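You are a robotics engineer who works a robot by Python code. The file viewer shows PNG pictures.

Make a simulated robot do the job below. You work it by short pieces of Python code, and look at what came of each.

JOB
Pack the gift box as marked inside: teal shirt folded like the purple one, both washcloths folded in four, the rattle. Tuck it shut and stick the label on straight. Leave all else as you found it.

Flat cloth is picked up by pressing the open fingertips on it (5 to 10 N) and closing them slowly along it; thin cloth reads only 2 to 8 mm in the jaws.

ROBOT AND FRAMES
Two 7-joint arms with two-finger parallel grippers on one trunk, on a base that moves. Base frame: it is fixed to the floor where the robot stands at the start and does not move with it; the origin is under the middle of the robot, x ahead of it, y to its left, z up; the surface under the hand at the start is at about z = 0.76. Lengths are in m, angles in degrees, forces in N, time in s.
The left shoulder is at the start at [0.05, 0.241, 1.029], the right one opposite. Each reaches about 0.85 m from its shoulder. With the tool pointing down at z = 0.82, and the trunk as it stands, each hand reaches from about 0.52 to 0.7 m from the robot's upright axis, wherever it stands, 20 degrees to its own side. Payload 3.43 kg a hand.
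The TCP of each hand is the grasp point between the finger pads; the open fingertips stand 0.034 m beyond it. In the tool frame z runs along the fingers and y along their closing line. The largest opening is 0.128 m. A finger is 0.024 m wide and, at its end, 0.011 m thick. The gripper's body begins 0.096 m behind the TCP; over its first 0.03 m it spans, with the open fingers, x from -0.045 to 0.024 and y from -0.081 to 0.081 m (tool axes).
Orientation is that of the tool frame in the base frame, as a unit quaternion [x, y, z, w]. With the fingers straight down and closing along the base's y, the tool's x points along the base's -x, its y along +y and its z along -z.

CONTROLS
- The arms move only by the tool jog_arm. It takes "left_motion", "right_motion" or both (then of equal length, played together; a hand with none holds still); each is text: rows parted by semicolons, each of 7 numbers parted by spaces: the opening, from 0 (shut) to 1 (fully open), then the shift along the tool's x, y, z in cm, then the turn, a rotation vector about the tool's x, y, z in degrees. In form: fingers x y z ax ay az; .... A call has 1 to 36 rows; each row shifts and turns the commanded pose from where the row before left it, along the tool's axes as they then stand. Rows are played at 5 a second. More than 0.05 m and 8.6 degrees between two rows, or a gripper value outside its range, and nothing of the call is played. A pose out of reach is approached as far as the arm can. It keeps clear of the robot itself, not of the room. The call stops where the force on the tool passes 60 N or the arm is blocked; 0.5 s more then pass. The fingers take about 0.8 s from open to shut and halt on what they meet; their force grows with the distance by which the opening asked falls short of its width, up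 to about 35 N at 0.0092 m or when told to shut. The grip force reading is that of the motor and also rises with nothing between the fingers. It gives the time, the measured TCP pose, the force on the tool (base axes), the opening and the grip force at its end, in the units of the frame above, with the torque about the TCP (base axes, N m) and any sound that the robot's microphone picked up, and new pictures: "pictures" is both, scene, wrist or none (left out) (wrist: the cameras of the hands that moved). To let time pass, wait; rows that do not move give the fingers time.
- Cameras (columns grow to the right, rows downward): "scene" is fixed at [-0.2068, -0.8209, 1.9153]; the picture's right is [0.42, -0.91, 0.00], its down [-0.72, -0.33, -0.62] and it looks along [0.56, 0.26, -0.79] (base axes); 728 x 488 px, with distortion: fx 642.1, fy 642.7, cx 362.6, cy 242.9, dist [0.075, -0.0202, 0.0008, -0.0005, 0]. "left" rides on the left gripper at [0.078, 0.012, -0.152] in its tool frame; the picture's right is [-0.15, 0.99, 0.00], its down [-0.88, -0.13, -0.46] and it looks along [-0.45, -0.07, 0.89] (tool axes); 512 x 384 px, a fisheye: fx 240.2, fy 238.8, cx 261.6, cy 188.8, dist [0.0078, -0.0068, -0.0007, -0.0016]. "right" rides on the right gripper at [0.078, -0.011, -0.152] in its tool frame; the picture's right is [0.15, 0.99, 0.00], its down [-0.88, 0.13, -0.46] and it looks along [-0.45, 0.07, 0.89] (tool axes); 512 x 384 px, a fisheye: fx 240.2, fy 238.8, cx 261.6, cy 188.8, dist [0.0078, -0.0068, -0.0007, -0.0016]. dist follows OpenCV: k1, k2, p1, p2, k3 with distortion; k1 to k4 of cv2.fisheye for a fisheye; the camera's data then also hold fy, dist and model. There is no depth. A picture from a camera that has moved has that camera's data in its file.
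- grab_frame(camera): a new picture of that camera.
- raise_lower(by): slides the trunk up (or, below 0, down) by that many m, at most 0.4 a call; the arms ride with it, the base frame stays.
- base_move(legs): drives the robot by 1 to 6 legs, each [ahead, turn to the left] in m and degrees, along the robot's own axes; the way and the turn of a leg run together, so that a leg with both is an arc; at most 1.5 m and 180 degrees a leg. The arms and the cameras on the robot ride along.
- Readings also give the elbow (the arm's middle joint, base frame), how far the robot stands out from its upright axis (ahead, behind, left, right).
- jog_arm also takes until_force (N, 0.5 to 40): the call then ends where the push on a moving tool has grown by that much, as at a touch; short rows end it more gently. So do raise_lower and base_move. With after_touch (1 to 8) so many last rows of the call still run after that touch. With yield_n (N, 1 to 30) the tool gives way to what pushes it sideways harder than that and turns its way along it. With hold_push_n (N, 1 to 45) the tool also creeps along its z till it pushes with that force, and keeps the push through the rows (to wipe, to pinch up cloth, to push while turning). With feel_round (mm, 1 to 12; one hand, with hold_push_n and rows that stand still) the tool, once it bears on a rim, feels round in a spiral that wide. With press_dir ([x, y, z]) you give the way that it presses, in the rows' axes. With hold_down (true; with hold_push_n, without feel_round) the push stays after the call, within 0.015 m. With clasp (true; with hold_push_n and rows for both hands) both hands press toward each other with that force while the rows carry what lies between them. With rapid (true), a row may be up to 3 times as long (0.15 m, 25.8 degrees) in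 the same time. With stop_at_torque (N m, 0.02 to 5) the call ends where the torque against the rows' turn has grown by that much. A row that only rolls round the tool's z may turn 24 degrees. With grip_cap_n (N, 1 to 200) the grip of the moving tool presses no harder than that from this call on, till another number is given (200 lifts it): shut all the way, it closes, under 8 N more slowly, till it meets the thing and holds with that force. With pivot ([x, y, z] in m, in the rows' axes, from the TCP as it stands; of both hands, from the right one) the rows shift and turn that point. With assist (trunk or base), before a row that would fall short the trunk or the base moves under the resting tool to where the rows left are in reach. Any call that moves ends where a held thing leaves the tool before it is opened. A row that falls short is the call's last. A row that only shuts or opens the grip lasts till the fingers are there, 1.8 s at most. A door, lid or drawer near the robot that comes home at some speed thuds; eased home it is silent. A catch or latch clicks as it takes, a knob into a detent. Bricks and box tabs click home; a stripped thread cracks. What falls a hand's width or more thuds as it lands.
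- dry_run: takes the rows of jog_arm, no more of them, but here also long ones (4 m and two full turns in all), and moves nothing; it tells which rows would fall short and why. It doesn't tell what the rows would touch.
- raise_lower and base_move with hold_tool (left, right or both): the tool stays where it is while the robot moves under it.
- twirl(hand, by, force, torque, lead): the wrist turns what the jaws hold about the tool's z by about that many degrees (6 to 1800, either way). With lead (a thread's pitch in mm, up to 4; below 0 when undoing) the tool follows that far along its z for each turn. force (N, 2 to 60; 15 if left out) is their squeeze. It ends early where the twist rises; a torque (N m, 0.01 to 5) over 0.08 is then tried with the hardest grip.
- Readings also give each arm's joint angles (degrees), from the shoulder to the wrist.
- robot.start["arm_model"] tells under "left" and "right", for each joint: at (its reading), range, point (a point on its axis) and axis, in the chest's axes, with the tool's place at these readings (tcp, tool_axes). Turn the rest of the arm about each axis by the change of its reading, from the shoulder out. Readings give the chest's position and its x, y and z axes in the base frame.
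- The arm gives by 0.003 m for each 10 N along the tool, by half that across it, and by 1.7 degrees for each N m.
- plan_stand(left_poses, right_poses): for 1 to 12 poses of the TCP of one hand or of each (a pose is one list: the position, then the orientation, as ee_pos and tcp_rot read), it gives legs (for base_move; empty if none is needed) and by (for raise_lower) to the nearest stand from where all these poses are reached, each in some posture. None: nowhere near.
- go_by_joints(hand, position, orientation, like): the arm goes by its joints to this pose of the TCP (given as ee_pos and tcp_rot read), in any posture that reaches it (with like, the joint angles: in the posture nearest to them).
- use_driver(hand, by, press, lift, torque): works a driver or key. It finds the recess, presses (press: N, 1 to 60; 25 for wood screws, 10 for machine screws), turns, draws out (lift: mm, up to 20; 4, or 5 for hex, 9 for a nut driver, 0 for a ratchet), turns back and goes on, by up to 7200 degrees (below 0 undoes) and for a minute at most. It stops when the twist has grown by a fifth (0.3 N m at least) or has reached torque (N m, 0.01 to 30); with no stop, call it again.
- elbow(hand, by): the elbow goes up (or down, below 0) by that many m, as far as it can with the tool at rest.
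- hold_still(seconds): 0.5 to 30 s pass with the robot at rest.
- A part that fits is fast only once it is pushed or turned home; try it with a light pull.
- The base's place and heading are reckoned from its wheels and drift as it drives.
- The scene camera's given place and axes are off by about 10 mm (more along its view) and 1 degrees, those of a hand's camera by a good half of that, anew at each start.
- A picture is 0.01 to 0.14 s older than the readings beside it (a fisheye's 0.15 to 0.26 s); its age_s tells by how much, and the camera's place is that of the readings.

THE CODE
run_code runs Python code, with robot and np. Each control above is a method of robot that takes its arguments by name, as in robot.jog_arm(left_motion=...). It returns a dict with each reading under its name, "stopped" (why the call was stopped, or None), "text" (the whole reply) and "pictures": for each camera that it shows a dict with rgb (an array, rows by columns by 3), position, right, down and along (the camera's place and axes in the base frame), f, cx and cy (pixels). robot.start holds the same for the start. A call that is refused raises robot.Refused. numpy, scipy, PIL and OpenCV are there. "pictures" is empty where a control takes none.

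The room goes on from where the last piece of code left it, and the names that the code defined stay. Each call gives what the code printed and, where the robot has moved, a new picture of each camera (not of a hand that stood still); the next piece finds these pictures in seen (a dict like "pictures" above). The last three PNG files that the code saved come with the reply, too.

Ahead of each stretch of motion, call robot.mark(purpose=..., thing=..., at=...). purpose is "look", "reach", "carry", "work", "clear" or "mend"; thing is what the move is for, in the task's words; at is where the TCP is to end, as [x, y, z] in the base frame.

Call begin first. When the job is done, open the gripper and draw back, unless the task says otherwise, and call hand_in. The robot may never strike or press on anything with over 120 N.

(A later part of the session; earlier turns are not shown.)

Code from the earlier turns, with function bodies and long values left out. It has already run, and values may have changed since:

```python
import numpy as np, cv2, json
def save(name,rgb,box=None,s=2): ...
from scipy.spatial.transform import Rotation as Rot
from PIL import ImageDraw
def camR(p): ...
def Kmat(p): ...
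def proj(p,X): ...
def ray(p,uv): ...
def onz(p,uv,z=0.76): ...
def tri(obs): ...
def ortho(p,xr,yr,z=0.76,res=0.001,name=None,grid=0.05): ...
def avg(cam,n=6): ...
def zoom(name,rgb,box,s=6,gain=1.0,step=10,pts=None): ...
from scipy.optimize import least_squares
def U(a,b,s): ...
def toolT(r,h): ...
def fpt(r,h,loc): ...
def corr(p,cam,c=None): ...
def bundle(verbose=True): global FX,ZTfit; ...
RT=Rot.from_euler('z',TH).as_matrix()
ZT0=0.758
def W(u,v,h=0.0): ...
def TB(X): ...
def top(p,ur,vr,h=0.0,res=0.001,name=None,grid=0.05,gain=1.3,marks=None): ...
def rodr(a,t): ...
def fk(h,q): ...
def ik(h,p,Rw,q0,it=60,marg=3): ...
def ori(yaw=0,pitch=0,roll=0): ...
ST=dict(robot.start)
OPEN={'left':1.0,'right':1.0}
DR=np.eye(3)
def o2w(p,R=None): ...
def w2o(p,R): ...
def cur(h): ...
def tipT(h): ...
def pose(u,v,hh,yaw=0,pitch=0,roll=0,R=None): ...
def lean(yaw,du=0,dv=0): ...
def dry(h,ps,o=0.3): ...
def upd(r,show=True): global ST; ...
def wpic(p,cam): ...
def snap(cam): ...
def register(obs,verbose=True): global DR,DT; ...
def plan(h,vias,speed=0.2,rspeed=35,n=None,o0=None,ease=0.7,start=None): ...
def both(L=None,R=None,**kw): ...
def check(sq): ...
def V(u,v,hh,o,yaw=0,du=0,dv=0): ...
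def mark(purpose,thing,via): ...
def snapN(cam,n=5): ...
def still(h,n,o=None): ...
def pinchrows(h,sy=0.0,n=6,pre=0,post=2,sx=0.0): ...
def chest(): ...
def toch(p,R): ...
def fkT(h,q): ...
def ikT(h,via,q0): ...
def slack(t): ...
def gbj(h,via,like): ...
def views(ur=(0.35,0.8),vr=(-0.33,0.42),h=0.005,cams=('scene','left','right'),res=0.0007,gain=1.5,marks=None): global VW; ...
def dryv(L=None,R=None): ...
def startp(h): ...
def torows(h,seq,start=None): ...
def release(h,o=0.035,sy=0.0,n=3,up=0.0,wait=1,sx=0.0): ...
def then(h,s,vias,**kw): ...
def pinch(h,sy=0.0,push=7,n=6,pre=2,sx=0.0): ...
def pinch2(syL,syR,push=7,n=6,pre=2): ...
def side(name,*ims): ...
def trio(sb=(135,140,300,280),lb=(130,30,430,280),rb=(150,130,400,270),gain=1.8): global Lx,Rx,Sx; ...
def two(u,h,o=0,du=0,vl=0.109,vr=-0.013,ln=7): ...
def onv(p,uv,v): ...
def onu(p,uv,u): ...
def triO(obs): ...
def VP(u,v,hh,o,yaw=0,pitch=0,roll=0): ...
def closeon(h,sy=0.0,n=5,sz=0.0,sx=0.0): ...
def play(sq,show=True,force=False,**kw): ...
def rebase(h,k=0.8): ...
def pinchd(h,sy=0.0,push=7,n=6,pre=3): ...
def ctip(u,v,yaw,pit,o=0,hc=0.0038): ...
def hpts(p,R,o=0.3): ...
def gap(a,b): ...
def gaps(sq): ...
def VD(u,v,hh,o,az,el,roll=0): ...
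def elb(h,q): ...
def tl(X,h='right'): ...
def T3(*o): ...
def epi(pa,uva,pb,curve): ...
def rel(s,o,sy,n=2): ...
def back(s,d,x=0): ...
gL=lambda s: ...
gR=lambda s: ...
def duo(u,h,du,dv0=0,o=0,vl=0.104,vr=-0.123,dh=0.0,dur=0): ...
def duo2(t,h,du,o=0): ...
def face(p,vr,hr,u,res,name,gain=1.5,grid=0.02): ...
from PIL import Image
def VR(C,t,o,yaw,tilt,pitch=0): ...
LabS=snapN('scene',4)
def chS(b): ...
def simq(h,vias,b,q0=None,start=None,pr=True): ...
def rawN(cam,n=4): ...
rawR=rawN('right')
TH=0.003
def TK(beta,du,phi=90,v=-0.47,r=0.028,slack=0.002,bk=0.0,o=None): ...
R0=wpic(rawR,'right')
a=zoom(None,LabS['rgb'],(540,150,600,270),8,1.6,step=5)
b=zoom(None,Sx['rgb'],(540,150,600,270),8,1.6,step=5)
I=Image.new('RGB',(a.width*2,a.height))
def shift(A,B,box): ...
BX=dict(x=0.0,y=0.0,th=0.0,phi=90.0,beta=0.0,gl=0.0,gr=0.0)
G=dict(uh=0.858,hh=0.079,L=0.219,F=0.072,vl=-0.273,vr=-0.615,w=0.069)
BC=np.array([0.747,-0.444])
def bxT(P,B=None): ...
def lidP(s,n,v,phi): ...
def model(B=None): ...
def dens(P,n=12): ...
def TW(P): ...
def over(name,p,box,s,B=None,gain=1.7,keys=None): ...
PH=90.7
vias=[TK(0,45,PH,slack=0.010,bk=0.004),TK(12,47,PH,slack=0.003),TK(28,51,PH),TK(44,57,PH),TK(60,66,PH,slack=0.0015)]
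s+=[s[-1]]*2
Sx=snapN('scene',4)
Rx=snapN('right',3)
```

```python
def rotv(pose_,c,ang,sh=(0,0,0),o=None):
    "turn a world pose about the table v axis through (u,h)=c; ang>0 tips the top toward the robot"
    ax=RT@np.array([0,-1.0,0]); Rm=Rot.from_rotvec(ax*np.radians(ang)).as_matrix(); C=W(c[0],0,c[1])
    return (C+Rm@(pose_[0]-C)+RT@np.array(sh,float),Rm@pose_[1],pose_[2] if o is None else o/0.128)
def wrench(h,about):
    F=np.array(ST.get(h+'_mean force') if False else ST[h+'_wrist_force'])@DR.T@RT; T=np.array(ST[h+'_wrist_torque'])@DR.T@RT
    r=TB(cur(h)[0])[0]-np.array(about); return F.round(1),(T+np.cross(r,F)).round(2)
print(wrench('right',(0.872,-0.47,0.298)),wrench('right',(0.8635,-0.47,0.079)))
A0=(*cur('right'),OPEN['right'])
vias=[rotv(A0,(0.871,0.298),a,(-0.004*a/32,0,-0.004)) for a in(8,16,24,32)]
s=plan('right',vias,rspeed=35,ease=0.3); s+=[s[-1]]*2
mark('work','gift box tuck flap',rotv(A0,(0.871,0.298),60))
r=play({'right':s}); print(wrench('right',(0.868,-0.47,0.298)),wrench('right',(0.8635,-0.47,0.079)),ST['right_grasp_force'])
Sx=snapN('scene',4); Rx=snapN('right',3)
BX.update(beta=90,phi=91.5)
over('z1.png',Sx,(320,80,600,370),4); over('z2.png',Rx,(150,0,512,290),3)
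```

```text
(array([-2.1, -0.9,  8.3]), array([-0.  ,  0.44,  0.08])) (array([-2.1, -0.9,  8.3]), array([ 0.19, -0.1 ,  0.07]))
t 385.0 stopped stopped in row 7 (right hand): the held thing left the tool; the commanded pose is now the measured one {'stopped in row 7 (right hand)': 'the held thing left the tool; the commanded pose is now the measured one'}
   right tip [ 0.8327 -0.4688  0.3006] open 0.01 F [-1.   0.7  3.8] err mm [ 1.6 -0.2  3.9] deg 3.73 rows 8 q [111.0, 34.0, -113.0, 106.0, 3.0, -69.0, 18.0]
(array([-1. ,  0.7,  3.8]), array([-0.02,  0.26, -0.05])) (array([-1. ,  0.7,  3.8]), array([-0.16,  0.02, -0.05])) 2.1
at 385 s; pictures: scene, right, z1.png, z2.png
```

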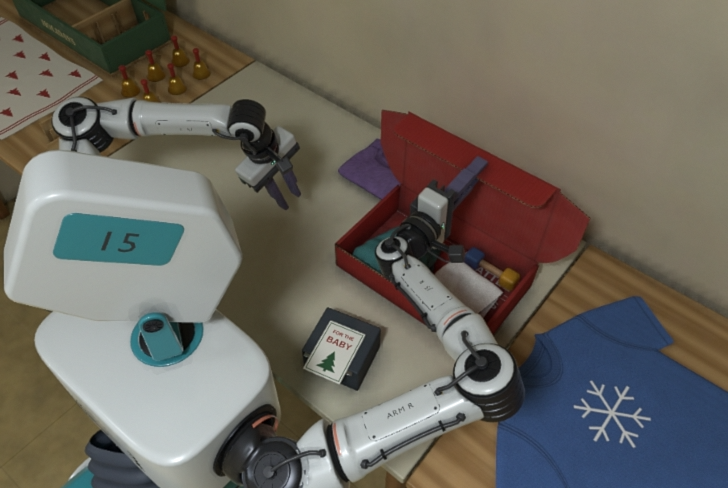

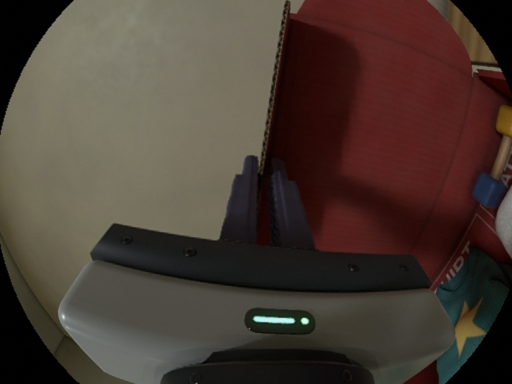

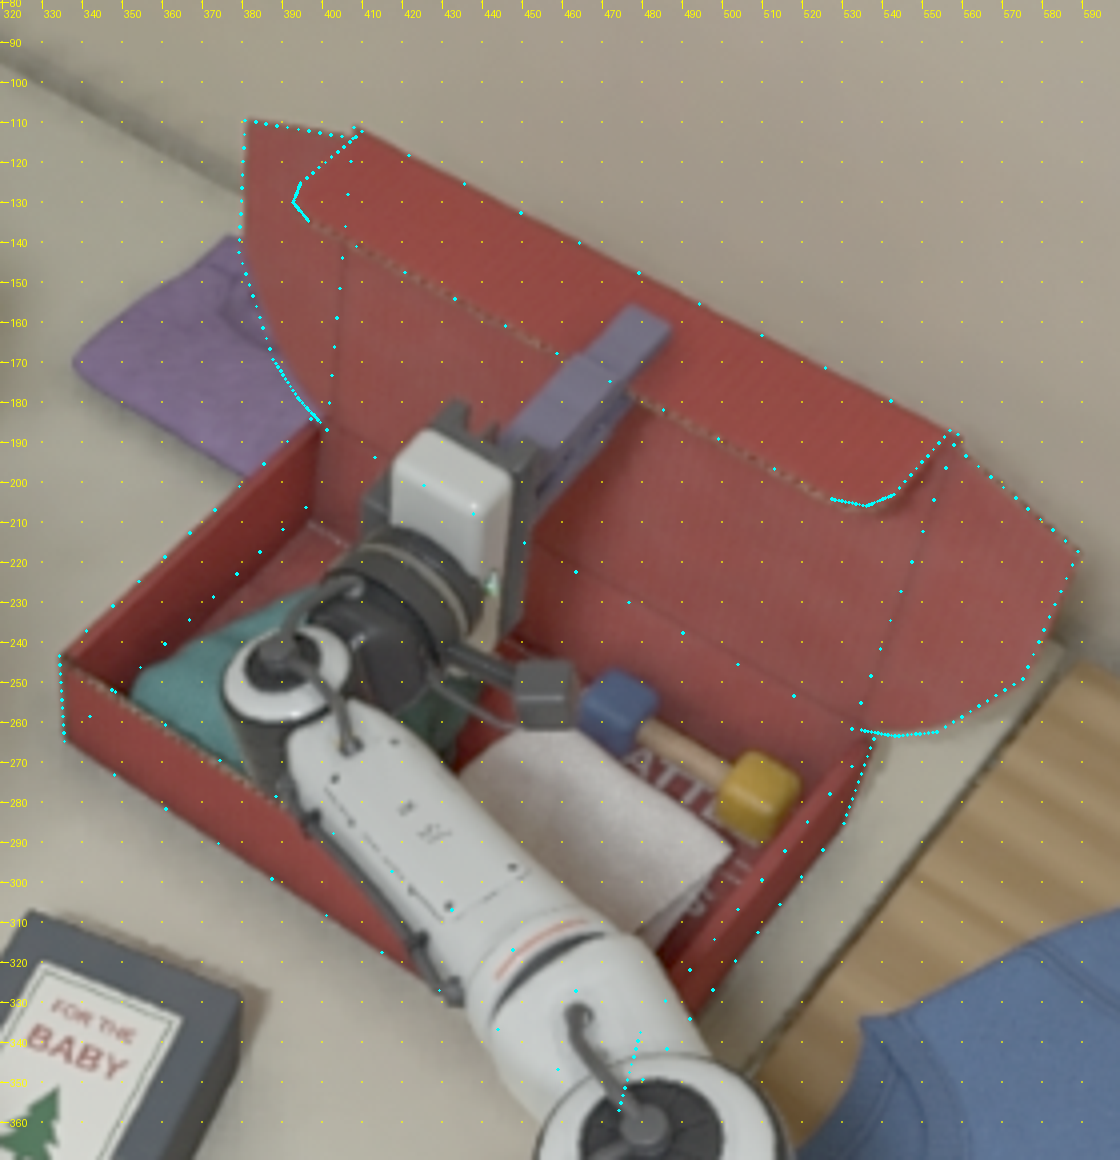

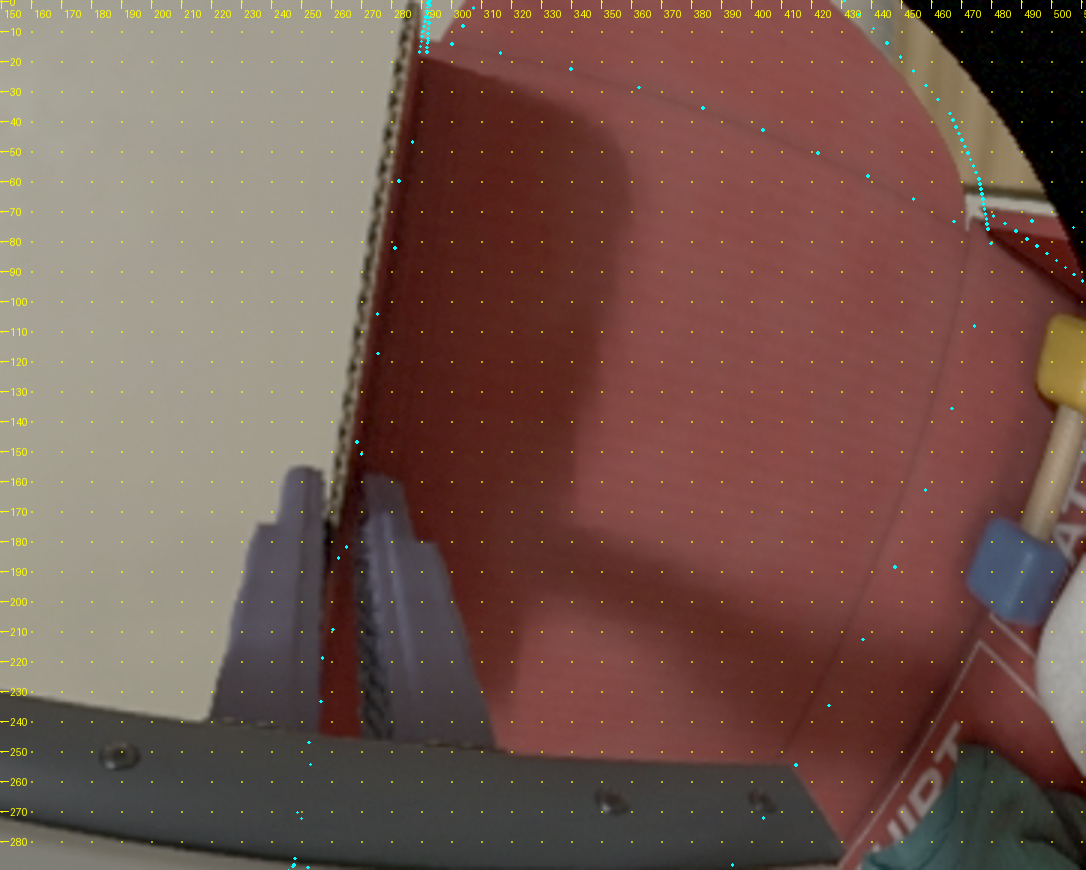

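```python
A0=(*cur('right'),0.012/0.128)
vias=[rotv(A0,(0.869,0.298),a,(-0.001,0,-0.002)) for a in(8,16,24)]
s=plan('right',vias,rspeed=35,ease=0.3); s+=[s[-1]]*2
r=play({'right':s}); print(wrench('right',(0.868,-0.47,0.298)),wrench('right',(0.8635,-0.47,0.079)),ST['right_grasp_force'])
S1=snapN('scene',3); R1=snapN('right',2)
p,R=cur('right'); ysg=np.sign((R[:,1]@np.array([0,0,1.])))
s=[(p,R,0.012/0.128)]; s=rel(s,0.036,0.010*ysg,3)[1:]
r=play({'right':s}); print(wrench('right',(0.868,-0.47,0.298)),ST['right_grasp_force'])
Sx=snapN('scene',4); Rx=snapN('right',3)
BX.update(beta=114,phi=91.5)
over('z1.png',S1,(360,90,600,280),5); over('z2.png',Sx,(360,90,600,280),5);over('z3.png',Rx,(150,0,512,290),3)
```

```text
t 386.5 stopped None {'left_mean force': [0.05, -0.13, -0.37], 'right_mean force': [-0.45, 0.35, 4.0]}
   right tip [ 0.8322 -0.4691  0.284 ] open 0.0122 F [-1.1 -0.1  4.7] err mm [-1.6 -0.3  0.5] deg 0.21 rows 7 q [97.0, 28.0, -119.0, 95.0, -33.0, -82.0, 36.0]
(array([-1.1, -0.1,  4.7]), array([ 0.  ,  0.34, -0.  ])) (array([-1.1, -0.1,  4.7]), array([ 0.02,  0.08, -0.  ])) 2.1
t 387.6 stopped None {'left_mean force': [-0.17, -0.49, -0.37], 'right_mean force': [0.49, 0.09, 2.65]}
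   right tip [ 0.8256 -0.4692  0.291 ] open 0.0367 F [0.  1.  2.1] err mm [-1.9 -0.2 -1.6] deg 0.49 rows 5 q [98.0, 29.0, -119.0, 97.0, -32.0, -82.0, 35.0]
(array([0. , 1. , 2.1]), array([ 0.  ,  0.17, -0.06])) 1.3
at 388 s; pictures: scene, right, z1.png, z2.png, z3.png
```

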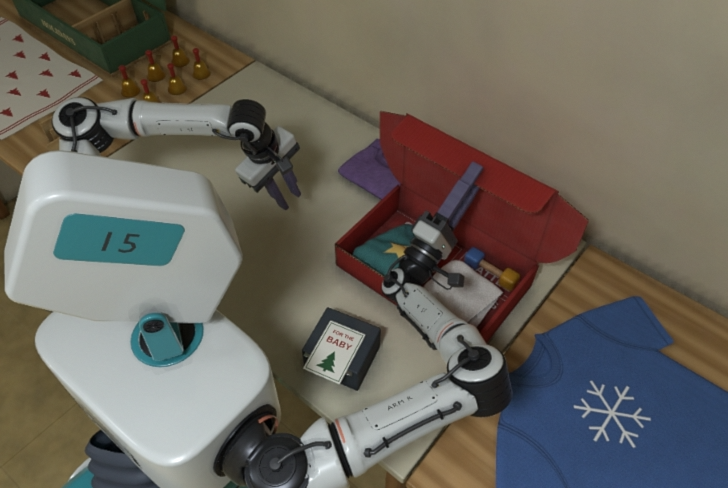

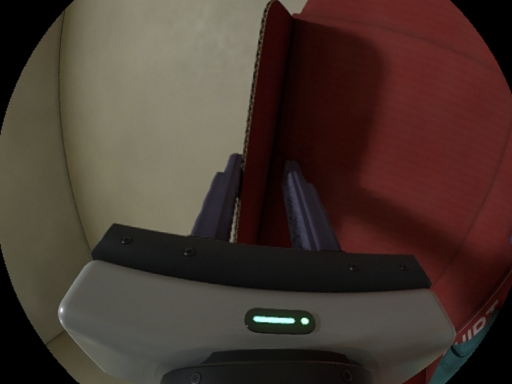

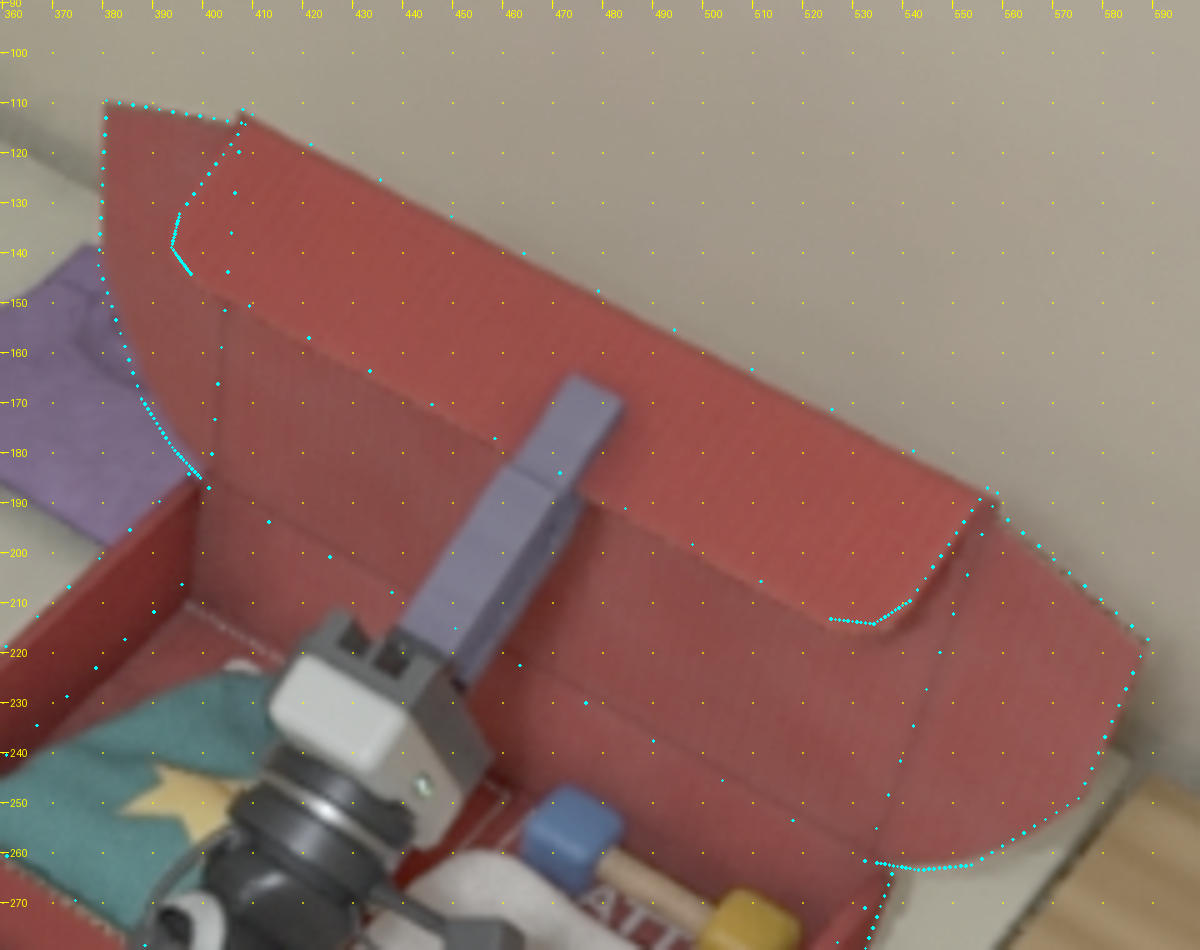

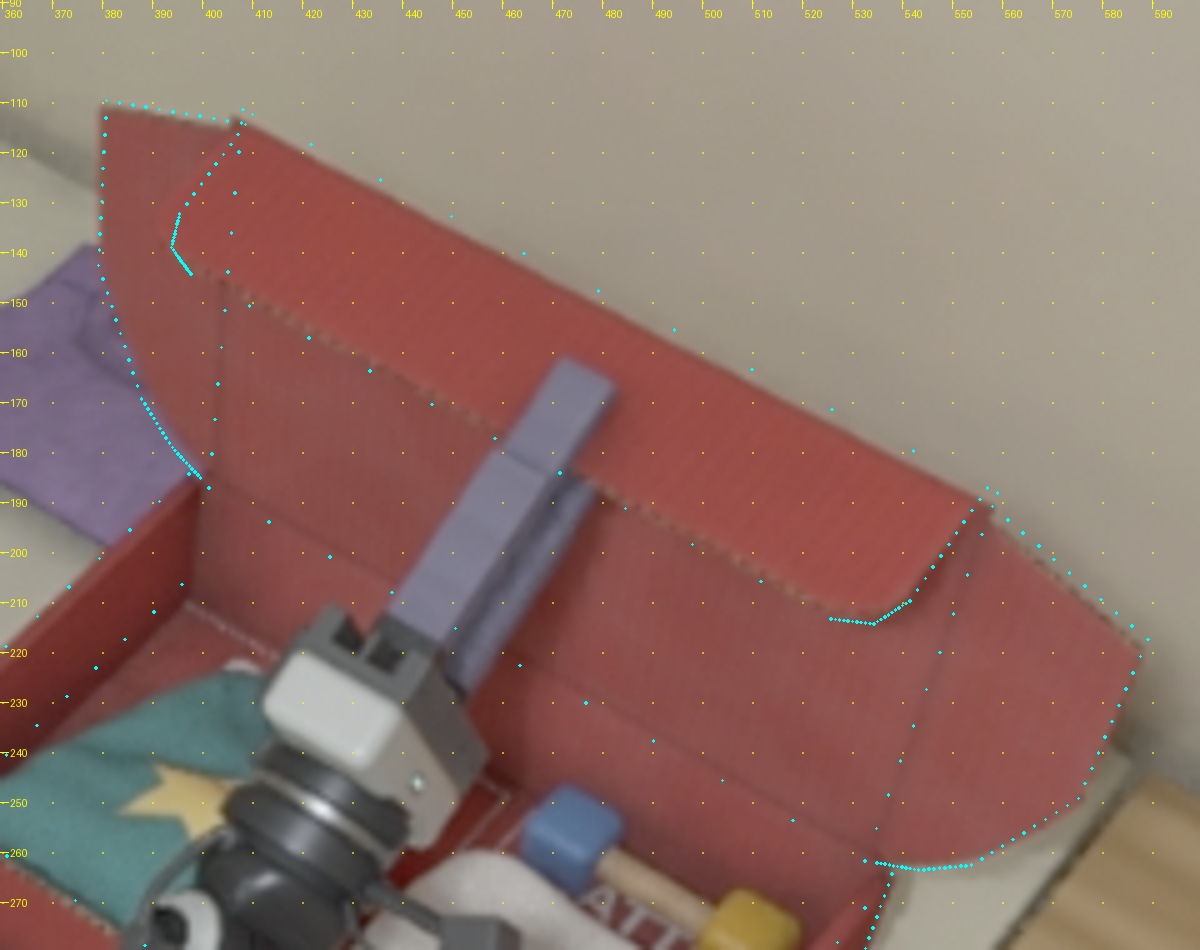

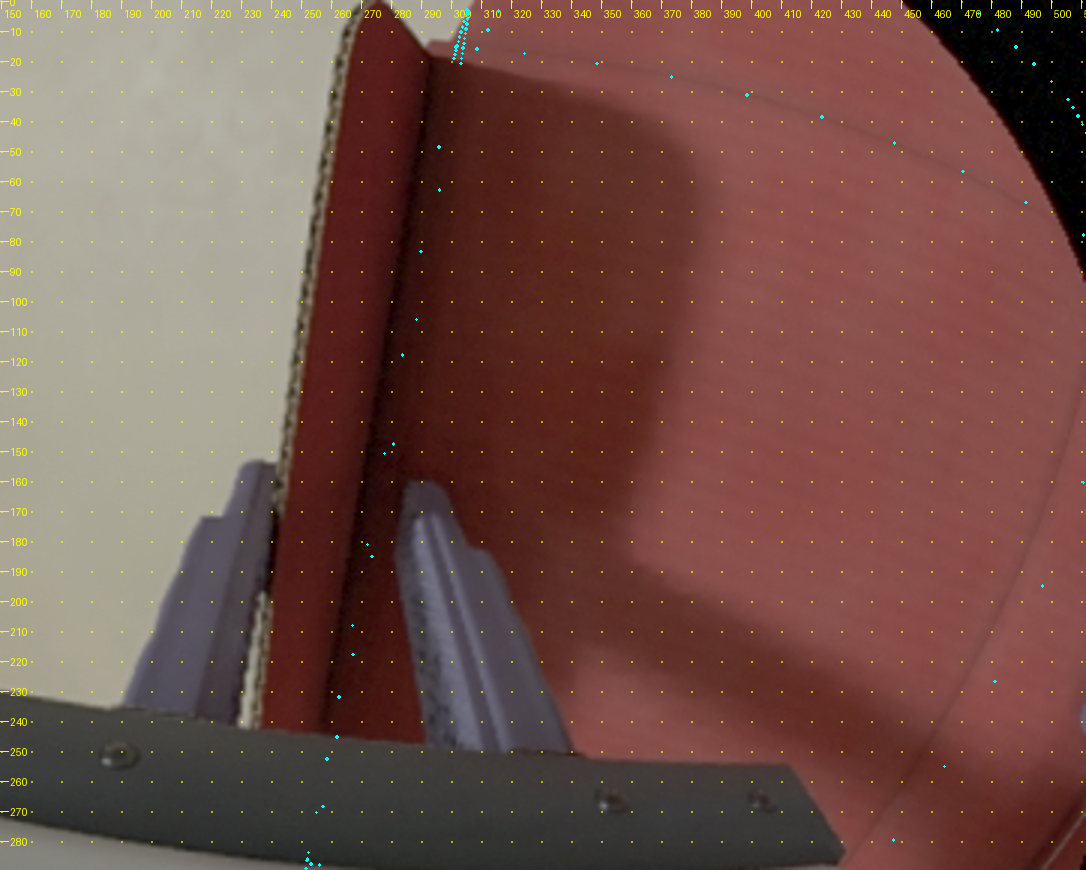

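```python
def boxpose(ps,B=None):
    B=B or BX; Rm=Rot.from_euler('z',B['th'],degrees=True).as_matrix(); C=W(BC[0],BC[1],0)
    return (C+Rm@(ps[0]-C)+RT@np.array([B['x'],B['y'],0]),Rm@ps[1],ps[2])
def DF(h,g,az,el,phi=90.7,st=0.128,r=0.032,slack=0.002,bk=0.0,o=None,dv=0.0):
    "fork on a side flap folded by g; az: fingers' azimuth, inward positive"
    sg=1 if h=='right' else -1; G_,A,E=np.radians([g,az,el])
    f=np.array([-np.sin(G_),-np.cos(G_)]); m=np.array([-np.cos(G_),np.sin(G_)]); a=np.array([np.cos(A),np.sin(A)]); c=np.array([np.sin(A),-np.cos(A)])
    need=(0.069-r)*np.sin(max(np.pi/2-G_-A,0))+TH
    t=r*f+TH/2*m+need/2*c-(0.012*np.sin(E)+bk*np.cos(E))*a
    v0=G['vr'] if h=='right' else G['vl']
    ps=VD(G['uh']+0.0015+t[0],v0+sg*(t[1]+dv),G['hh']+st+bk*np.sin(E),need+slack if o is None else o,sg*az,el,180 if h=='right' else 0)
    return boxpose(rotv(ps,(G['uh']+0.0015,G['hh']),90-phi))
BX.update(phi=90.5,beta=75)
B0=(0.1308,-0.328,-0.52,0)
for h in('right','left'):
    vs=[DF(h,0,38,28,slack=0.014,bk=0.04),DF(h,0,38,28,slack=0.012,bk=0.004),DF(h,25,30,36),DF(h,50,20,43),DF(h,75,7,50),DF(h,96,-6,54),DF(h,96,-6,54,phi=65),DF(h,96,-6,54,phi=38)]
    pre=[V(0.80,-0.47,0.303,0.04,90,114),V(0.765,-0.49,0.30,0.04,90,105),VD(0.77,-0.62,0.25,0.04,20,10,135)] if h=='right' else []
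    if h=='right':
        for ro in(90,-90): print(ro,np.degrees(Rot.from_matrix(VD(0,0,0,0,0,0,ro)[1].T@V(0,0,0,0,90,90)[1]).magnitude()))
    simq(h,pre+vs,B0)
```

```text
90 2.8447745895630455e-14
-90 180.0
right [ 0.8   -0.47   0.303] [ 101   33 -118  107  -26  -83   29] e 0.0 elbow [ 0.44 -0.72  0.31] wrist [ 0.55 -0.47  0.19]
right [ 0.765 -0.49   0.3  ] [ 107   41 -116  121  -16  -82   23] e 0.0 elbow [ 0.42 -0.76  0.33] wrist [ 0.5  -0.49  0.23]
right [ 0.77 -0.62  0.25] [ 124   75 -123  113   33  -16   22] e 0.0002 elbow [ 0.26 -0.87  0.31] wrist [ 0.52 -0.71  0.3 ]
right [ 0.843 -0.684  0.226] [ 112   55 -112   58  149  -49  -55] e 0.0003 elbow [ 0.36 -0.81  0.33] wrist [ 0.66 -0.83  0.36]
right [ 0.868 -0.664  0.209] [ 108   50 -111   53  151  -47  -57] e 0.0001 elbow [ 0.38 -0.8   0.33] wrist [ 0.68 -0.81  0.34]
right [ 0.851 -0.656  0.207] [ 121   50 -125   65  139  -41  -34] e 0.0001 elbow [ 0.37 -0.8   0.37] wrist [ 0.67 -0.77  0.37]
right [ 0.836 -0.644  0.207] [ 132   44 -138   74  129  -38   -9] e 0.0001 elbow [ 0.36 -0.78  0.41] wrist [ 0.65 -0.71  0.39]
right [ 0.826 -0.626  0.207] [ 137   34 -144   75  122  -43   17] e 0.0001 elbow [ 0.37 -0.73  0.45] wrist [ 0.66 -0.65  0.42]
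right [ 0.824 -0.61   0.207] [ 136   25 -144   72  118  -50   36] e 0.0002 elbow [ 0.39 -0.69  0.46] wrist [ 0.67 -0.59  0.43]
right [ 0.773 -0.61   0.177] [ 139   46 -144  115   43  -45   99] e 0.0 elbow [ 0.34 -0.79  0.42] wrist [ 0.54 -0.6   0.31]
right [ 0.738 -0.611  0.125] [ 109   54 -142  125  -21  -74  132] e 0.0003 elbow [ 0.36 -0.81  0.31] wrist [ 0.47 -0.6   0.14]
left [ 0.838 -0.202  0.226] [104  46 -95  85 -84  34   4] e 0.0002 elbow [0.41 0.12 0.32] wrist [ 0.65 -0.06  0.36]
left [ 0.863 -0.221  0.209] [102  40 -95  79 -84  32   3] e 0.0001 elbow [0.43 0.1  0.31] wrist [ 0.68 -0.08  0.34]
left [ 0.847 -0.23   0.207] [ 110   36 -102   82  -93   41   24] e 0.0001 elbow [0.43 0.08 0.35] wrist [ 0.66 -0.12  0.37]
left [ 0.831 -0.243  0.207] [ 115   29 -105   81  -96   53   40] e 0.0001 elbow [0.44 0.04 0.38] wrist [ 0.65 -0.18  0.39]
left [ 0.822 -0.26   0.207] [ 117   17 -106   72  -93   65   52] e 0.0001 elbow [ 0.45 -0.02  0.4 ] wrist [ 0.65 -0.24  0.42]
left [ 0.821 -0.277  0.207] [ 117    6 -107   59  -90   74   61] e 0.0001 elbow [ 0.46 -0.08  0.4 ] wrist [ 0.67 -0.29  0.43]
left [ 0.769 -0.277  0.177] [ 123   13 -120  103 -127   69  111] e 0.0002 elbow [ 0.44 -0.03  0.43] wrist [ 0.53 -0.3   0.31]
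left [ 0.734 -0.278  0.125] [ 111    0 -137  112 -161   97  146] e 0.0001 elbow [ 0.48 -0.1   0.36] wrist [ 0.47 -0.3   0.14]
at 388 s; pictures: none, as the robot has not moved
```

```python
pR=DF('right',0,38,28,slack=0.014,bk=0.04); pL=DF('left',0,38,28,slack=0.014,bk=0.04)
sq=both(L=[pL],R=[V(0.803,-0.47,0.306,0.05,90,112),V(0.765,-0.50,0.30,0.048,90,102),VD(0.775,-0.63,0.25,0.045,18,14,140),pR],speed=0.18,rspeed=38)
print(len(sq['right']),gaps(sq),check(sq))
mark('reach','gift box side flaps',pR)
r=play(sq)
Sx=snapN('scene',4); Rx=snapN('right',3); Lx=snapN('left',3)
over('z1.png',Sx,(320,80,620,370),4); over('z2.png',Rx,(100,0,460,280),3); over('z3.png',Lx,(100,0,460,280),3)
```

```text
17 0.208 every row is in reach
t 391.6 stopped None {}
   left tip [ 0.8367 -0.2027  0.2256] open 0.0458 F [-0.3  0.6  0.6] err mm [-1.3 -0.6 -0.5] deg 0.19 rows 17 q [104.0, 46.0, -94.0, 85.0, -85.0, 35.0, 5.0]
   right tip [ 0.8433 -0.6836  0.224 ] open 0.0456 F [ 0.5 -0.6  0. ] err mm [ 0.6  0.2 -2. ] deg 0.54 rows 17 q [108.0, 55.0, -105.0, 57.0, 144.0, -51.0, -53.0]
at 392 s; pictures: scene, right, left, z1.png, z2.png, z3.png
```

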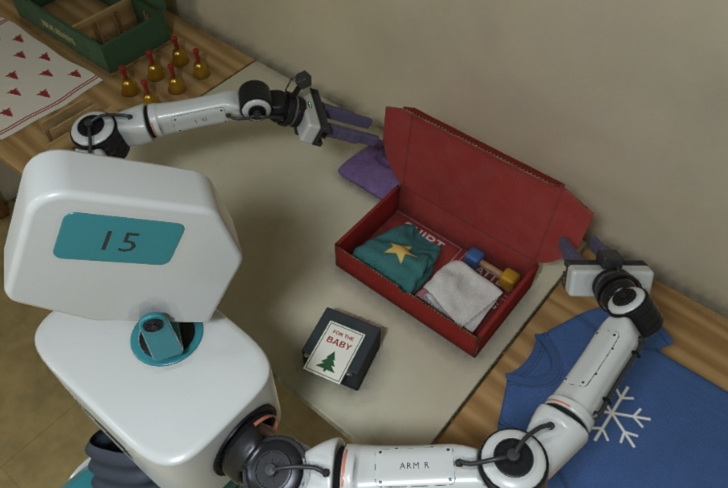

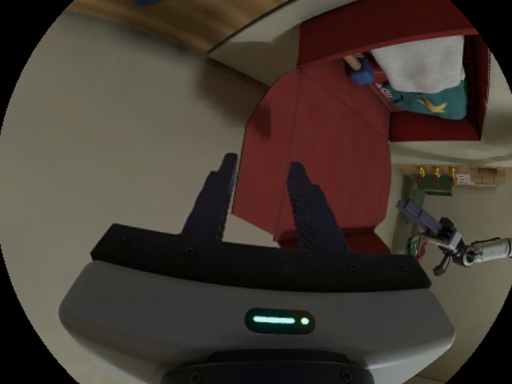

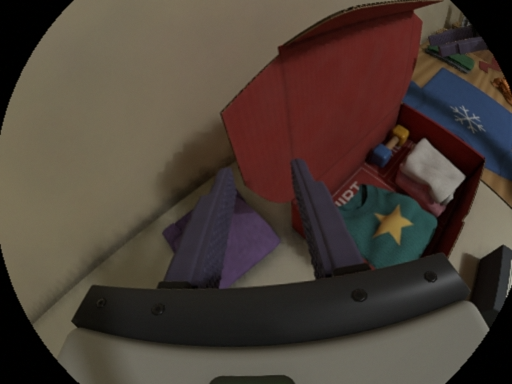

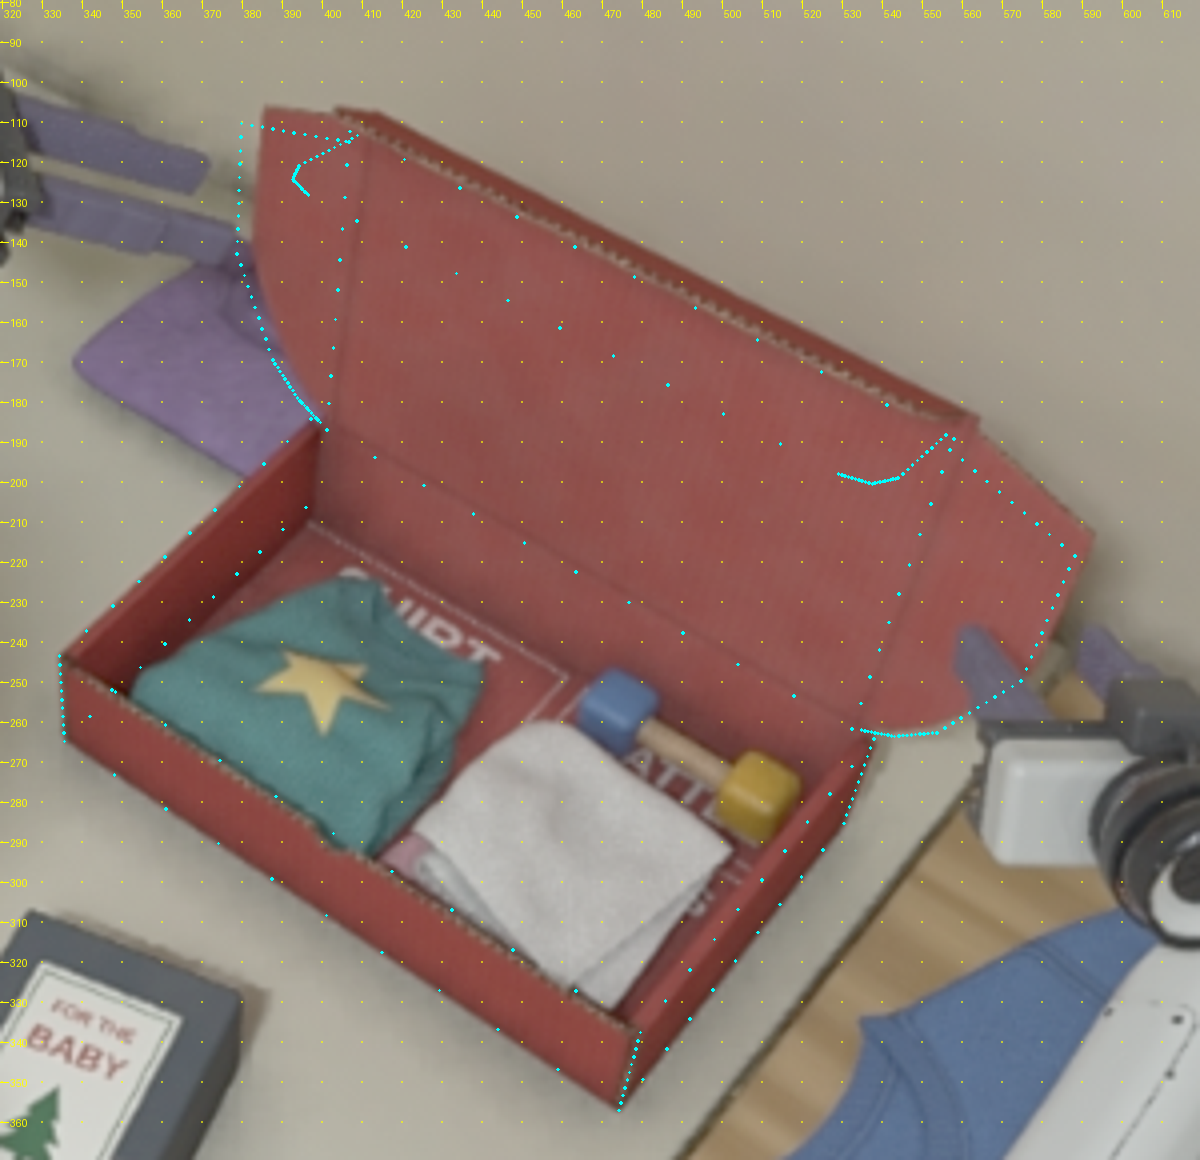

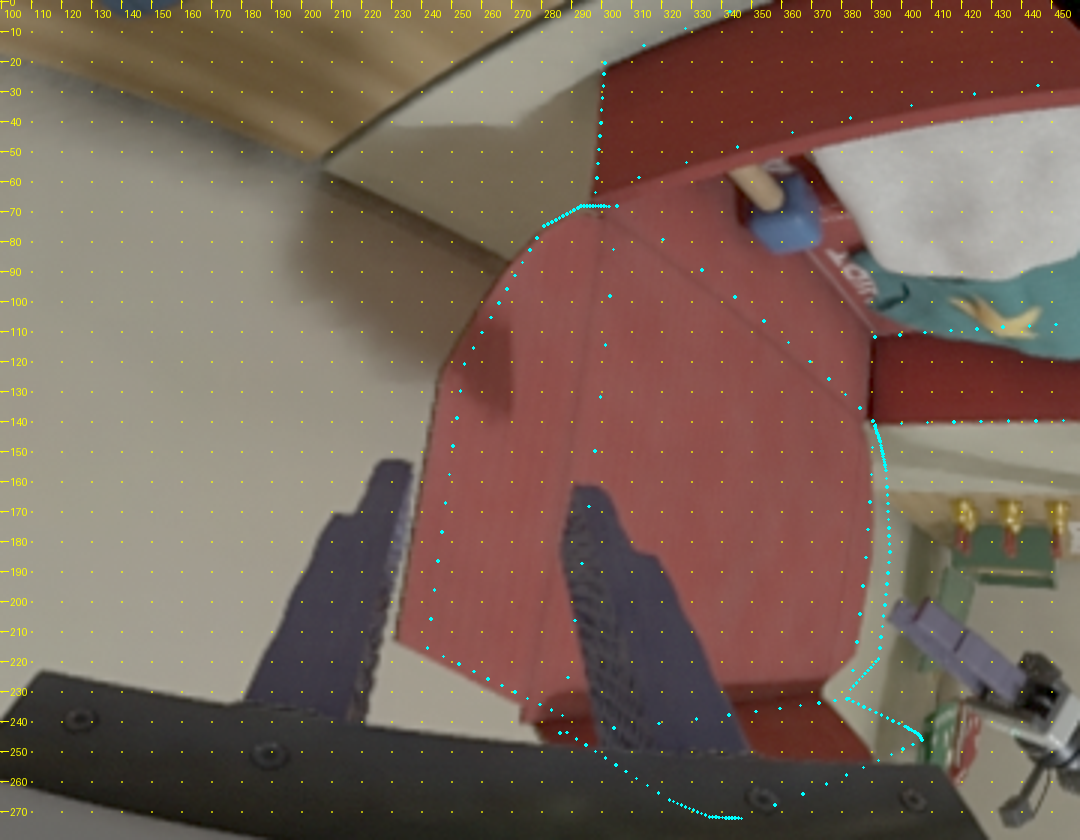

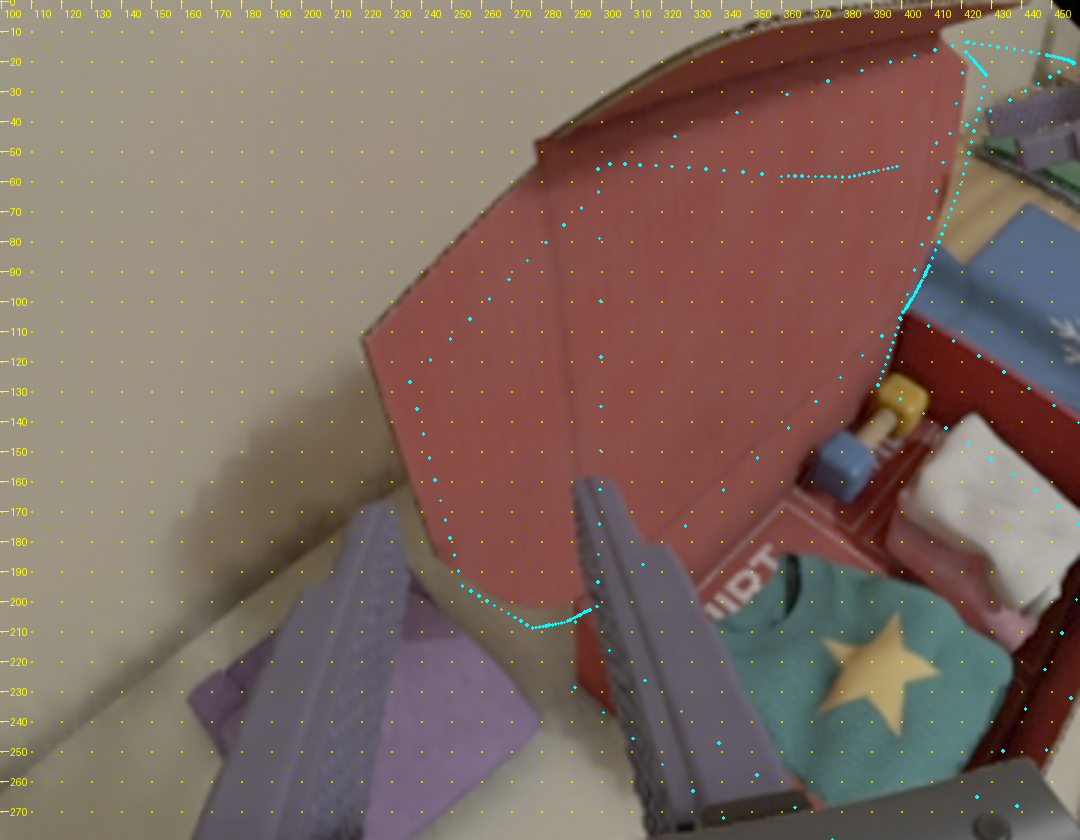

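```python
def fitB(obs,keys,B=None):
    "obs: (pic,part,index,uv) points or (pic,part,(i,j),uv) point-on-segment"
    B=dict(B or BX)
    def res(x):
        b=dict(B); b.update(zip(keys,x)); M=model(b); o=[]
        for p,k,i,uv in obs:
            if isinstance(i,tuple):
                q=proj(p,TW(np.linspace(M[k][i[0]],M[k][i[1]],60))); j=np.argmin(np.linalg.norm(q-uv,axis=1)); j=min(j,58); t=q[j+1]-q[j]; t/=np.linalg.norm(t); d=np.array(uv)-q[j]; o.append(t[0]*d[1]-t[1]*d[0])
            else: o+=list(proj(p,TW(M[k][i]))[0]-uv)
        return np.array(o)
    s=least_squares(res,[B[k] for k in keys],x_scale=[0.001 if k in'xy' else 1 for k in keys],diff_step=None); B.update(zip(keys,map(float,s.x)))
    print({k:round(B[k],4) for k in keys},s.fun.round(1)); return B
BX=fitB([(Sx,'gl',1,(385.7,105.7)),(Sx,'gr',1,(593.3,212.8)),(Sx,'lid',2,(564.5,183.3)),(Sx,'tuck',(3,4),(480,150.5)),(Sx,'tuck',(3,4),(530,178)),(Sx,'base',2,(474,357)),(Sx,'base',1,(335.8,264.3)),(Sx,'rim',1,(334.5,243.5))],['phi','beta','x','y','th'])
over('z1.png',Sx,(320,80,620,370),4); over('z2.png',Rx,(180,0,460,280),4); over('z3.png',Lx,(180,0,460,280),4)
```

```text
{'phi': 96.5, 'beta': 65.747, 'x': 0.0033, 'y': -0.0002, 'th': 0.3683} [ 0.4  0.2 -0.1  0.1 -0.4 -0.3 -0.8  0.8  0.   0.2 -0.   0.2  0.1 -0.3]
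at 392 s; pictures: z1.png, z2.png, z3.png
```

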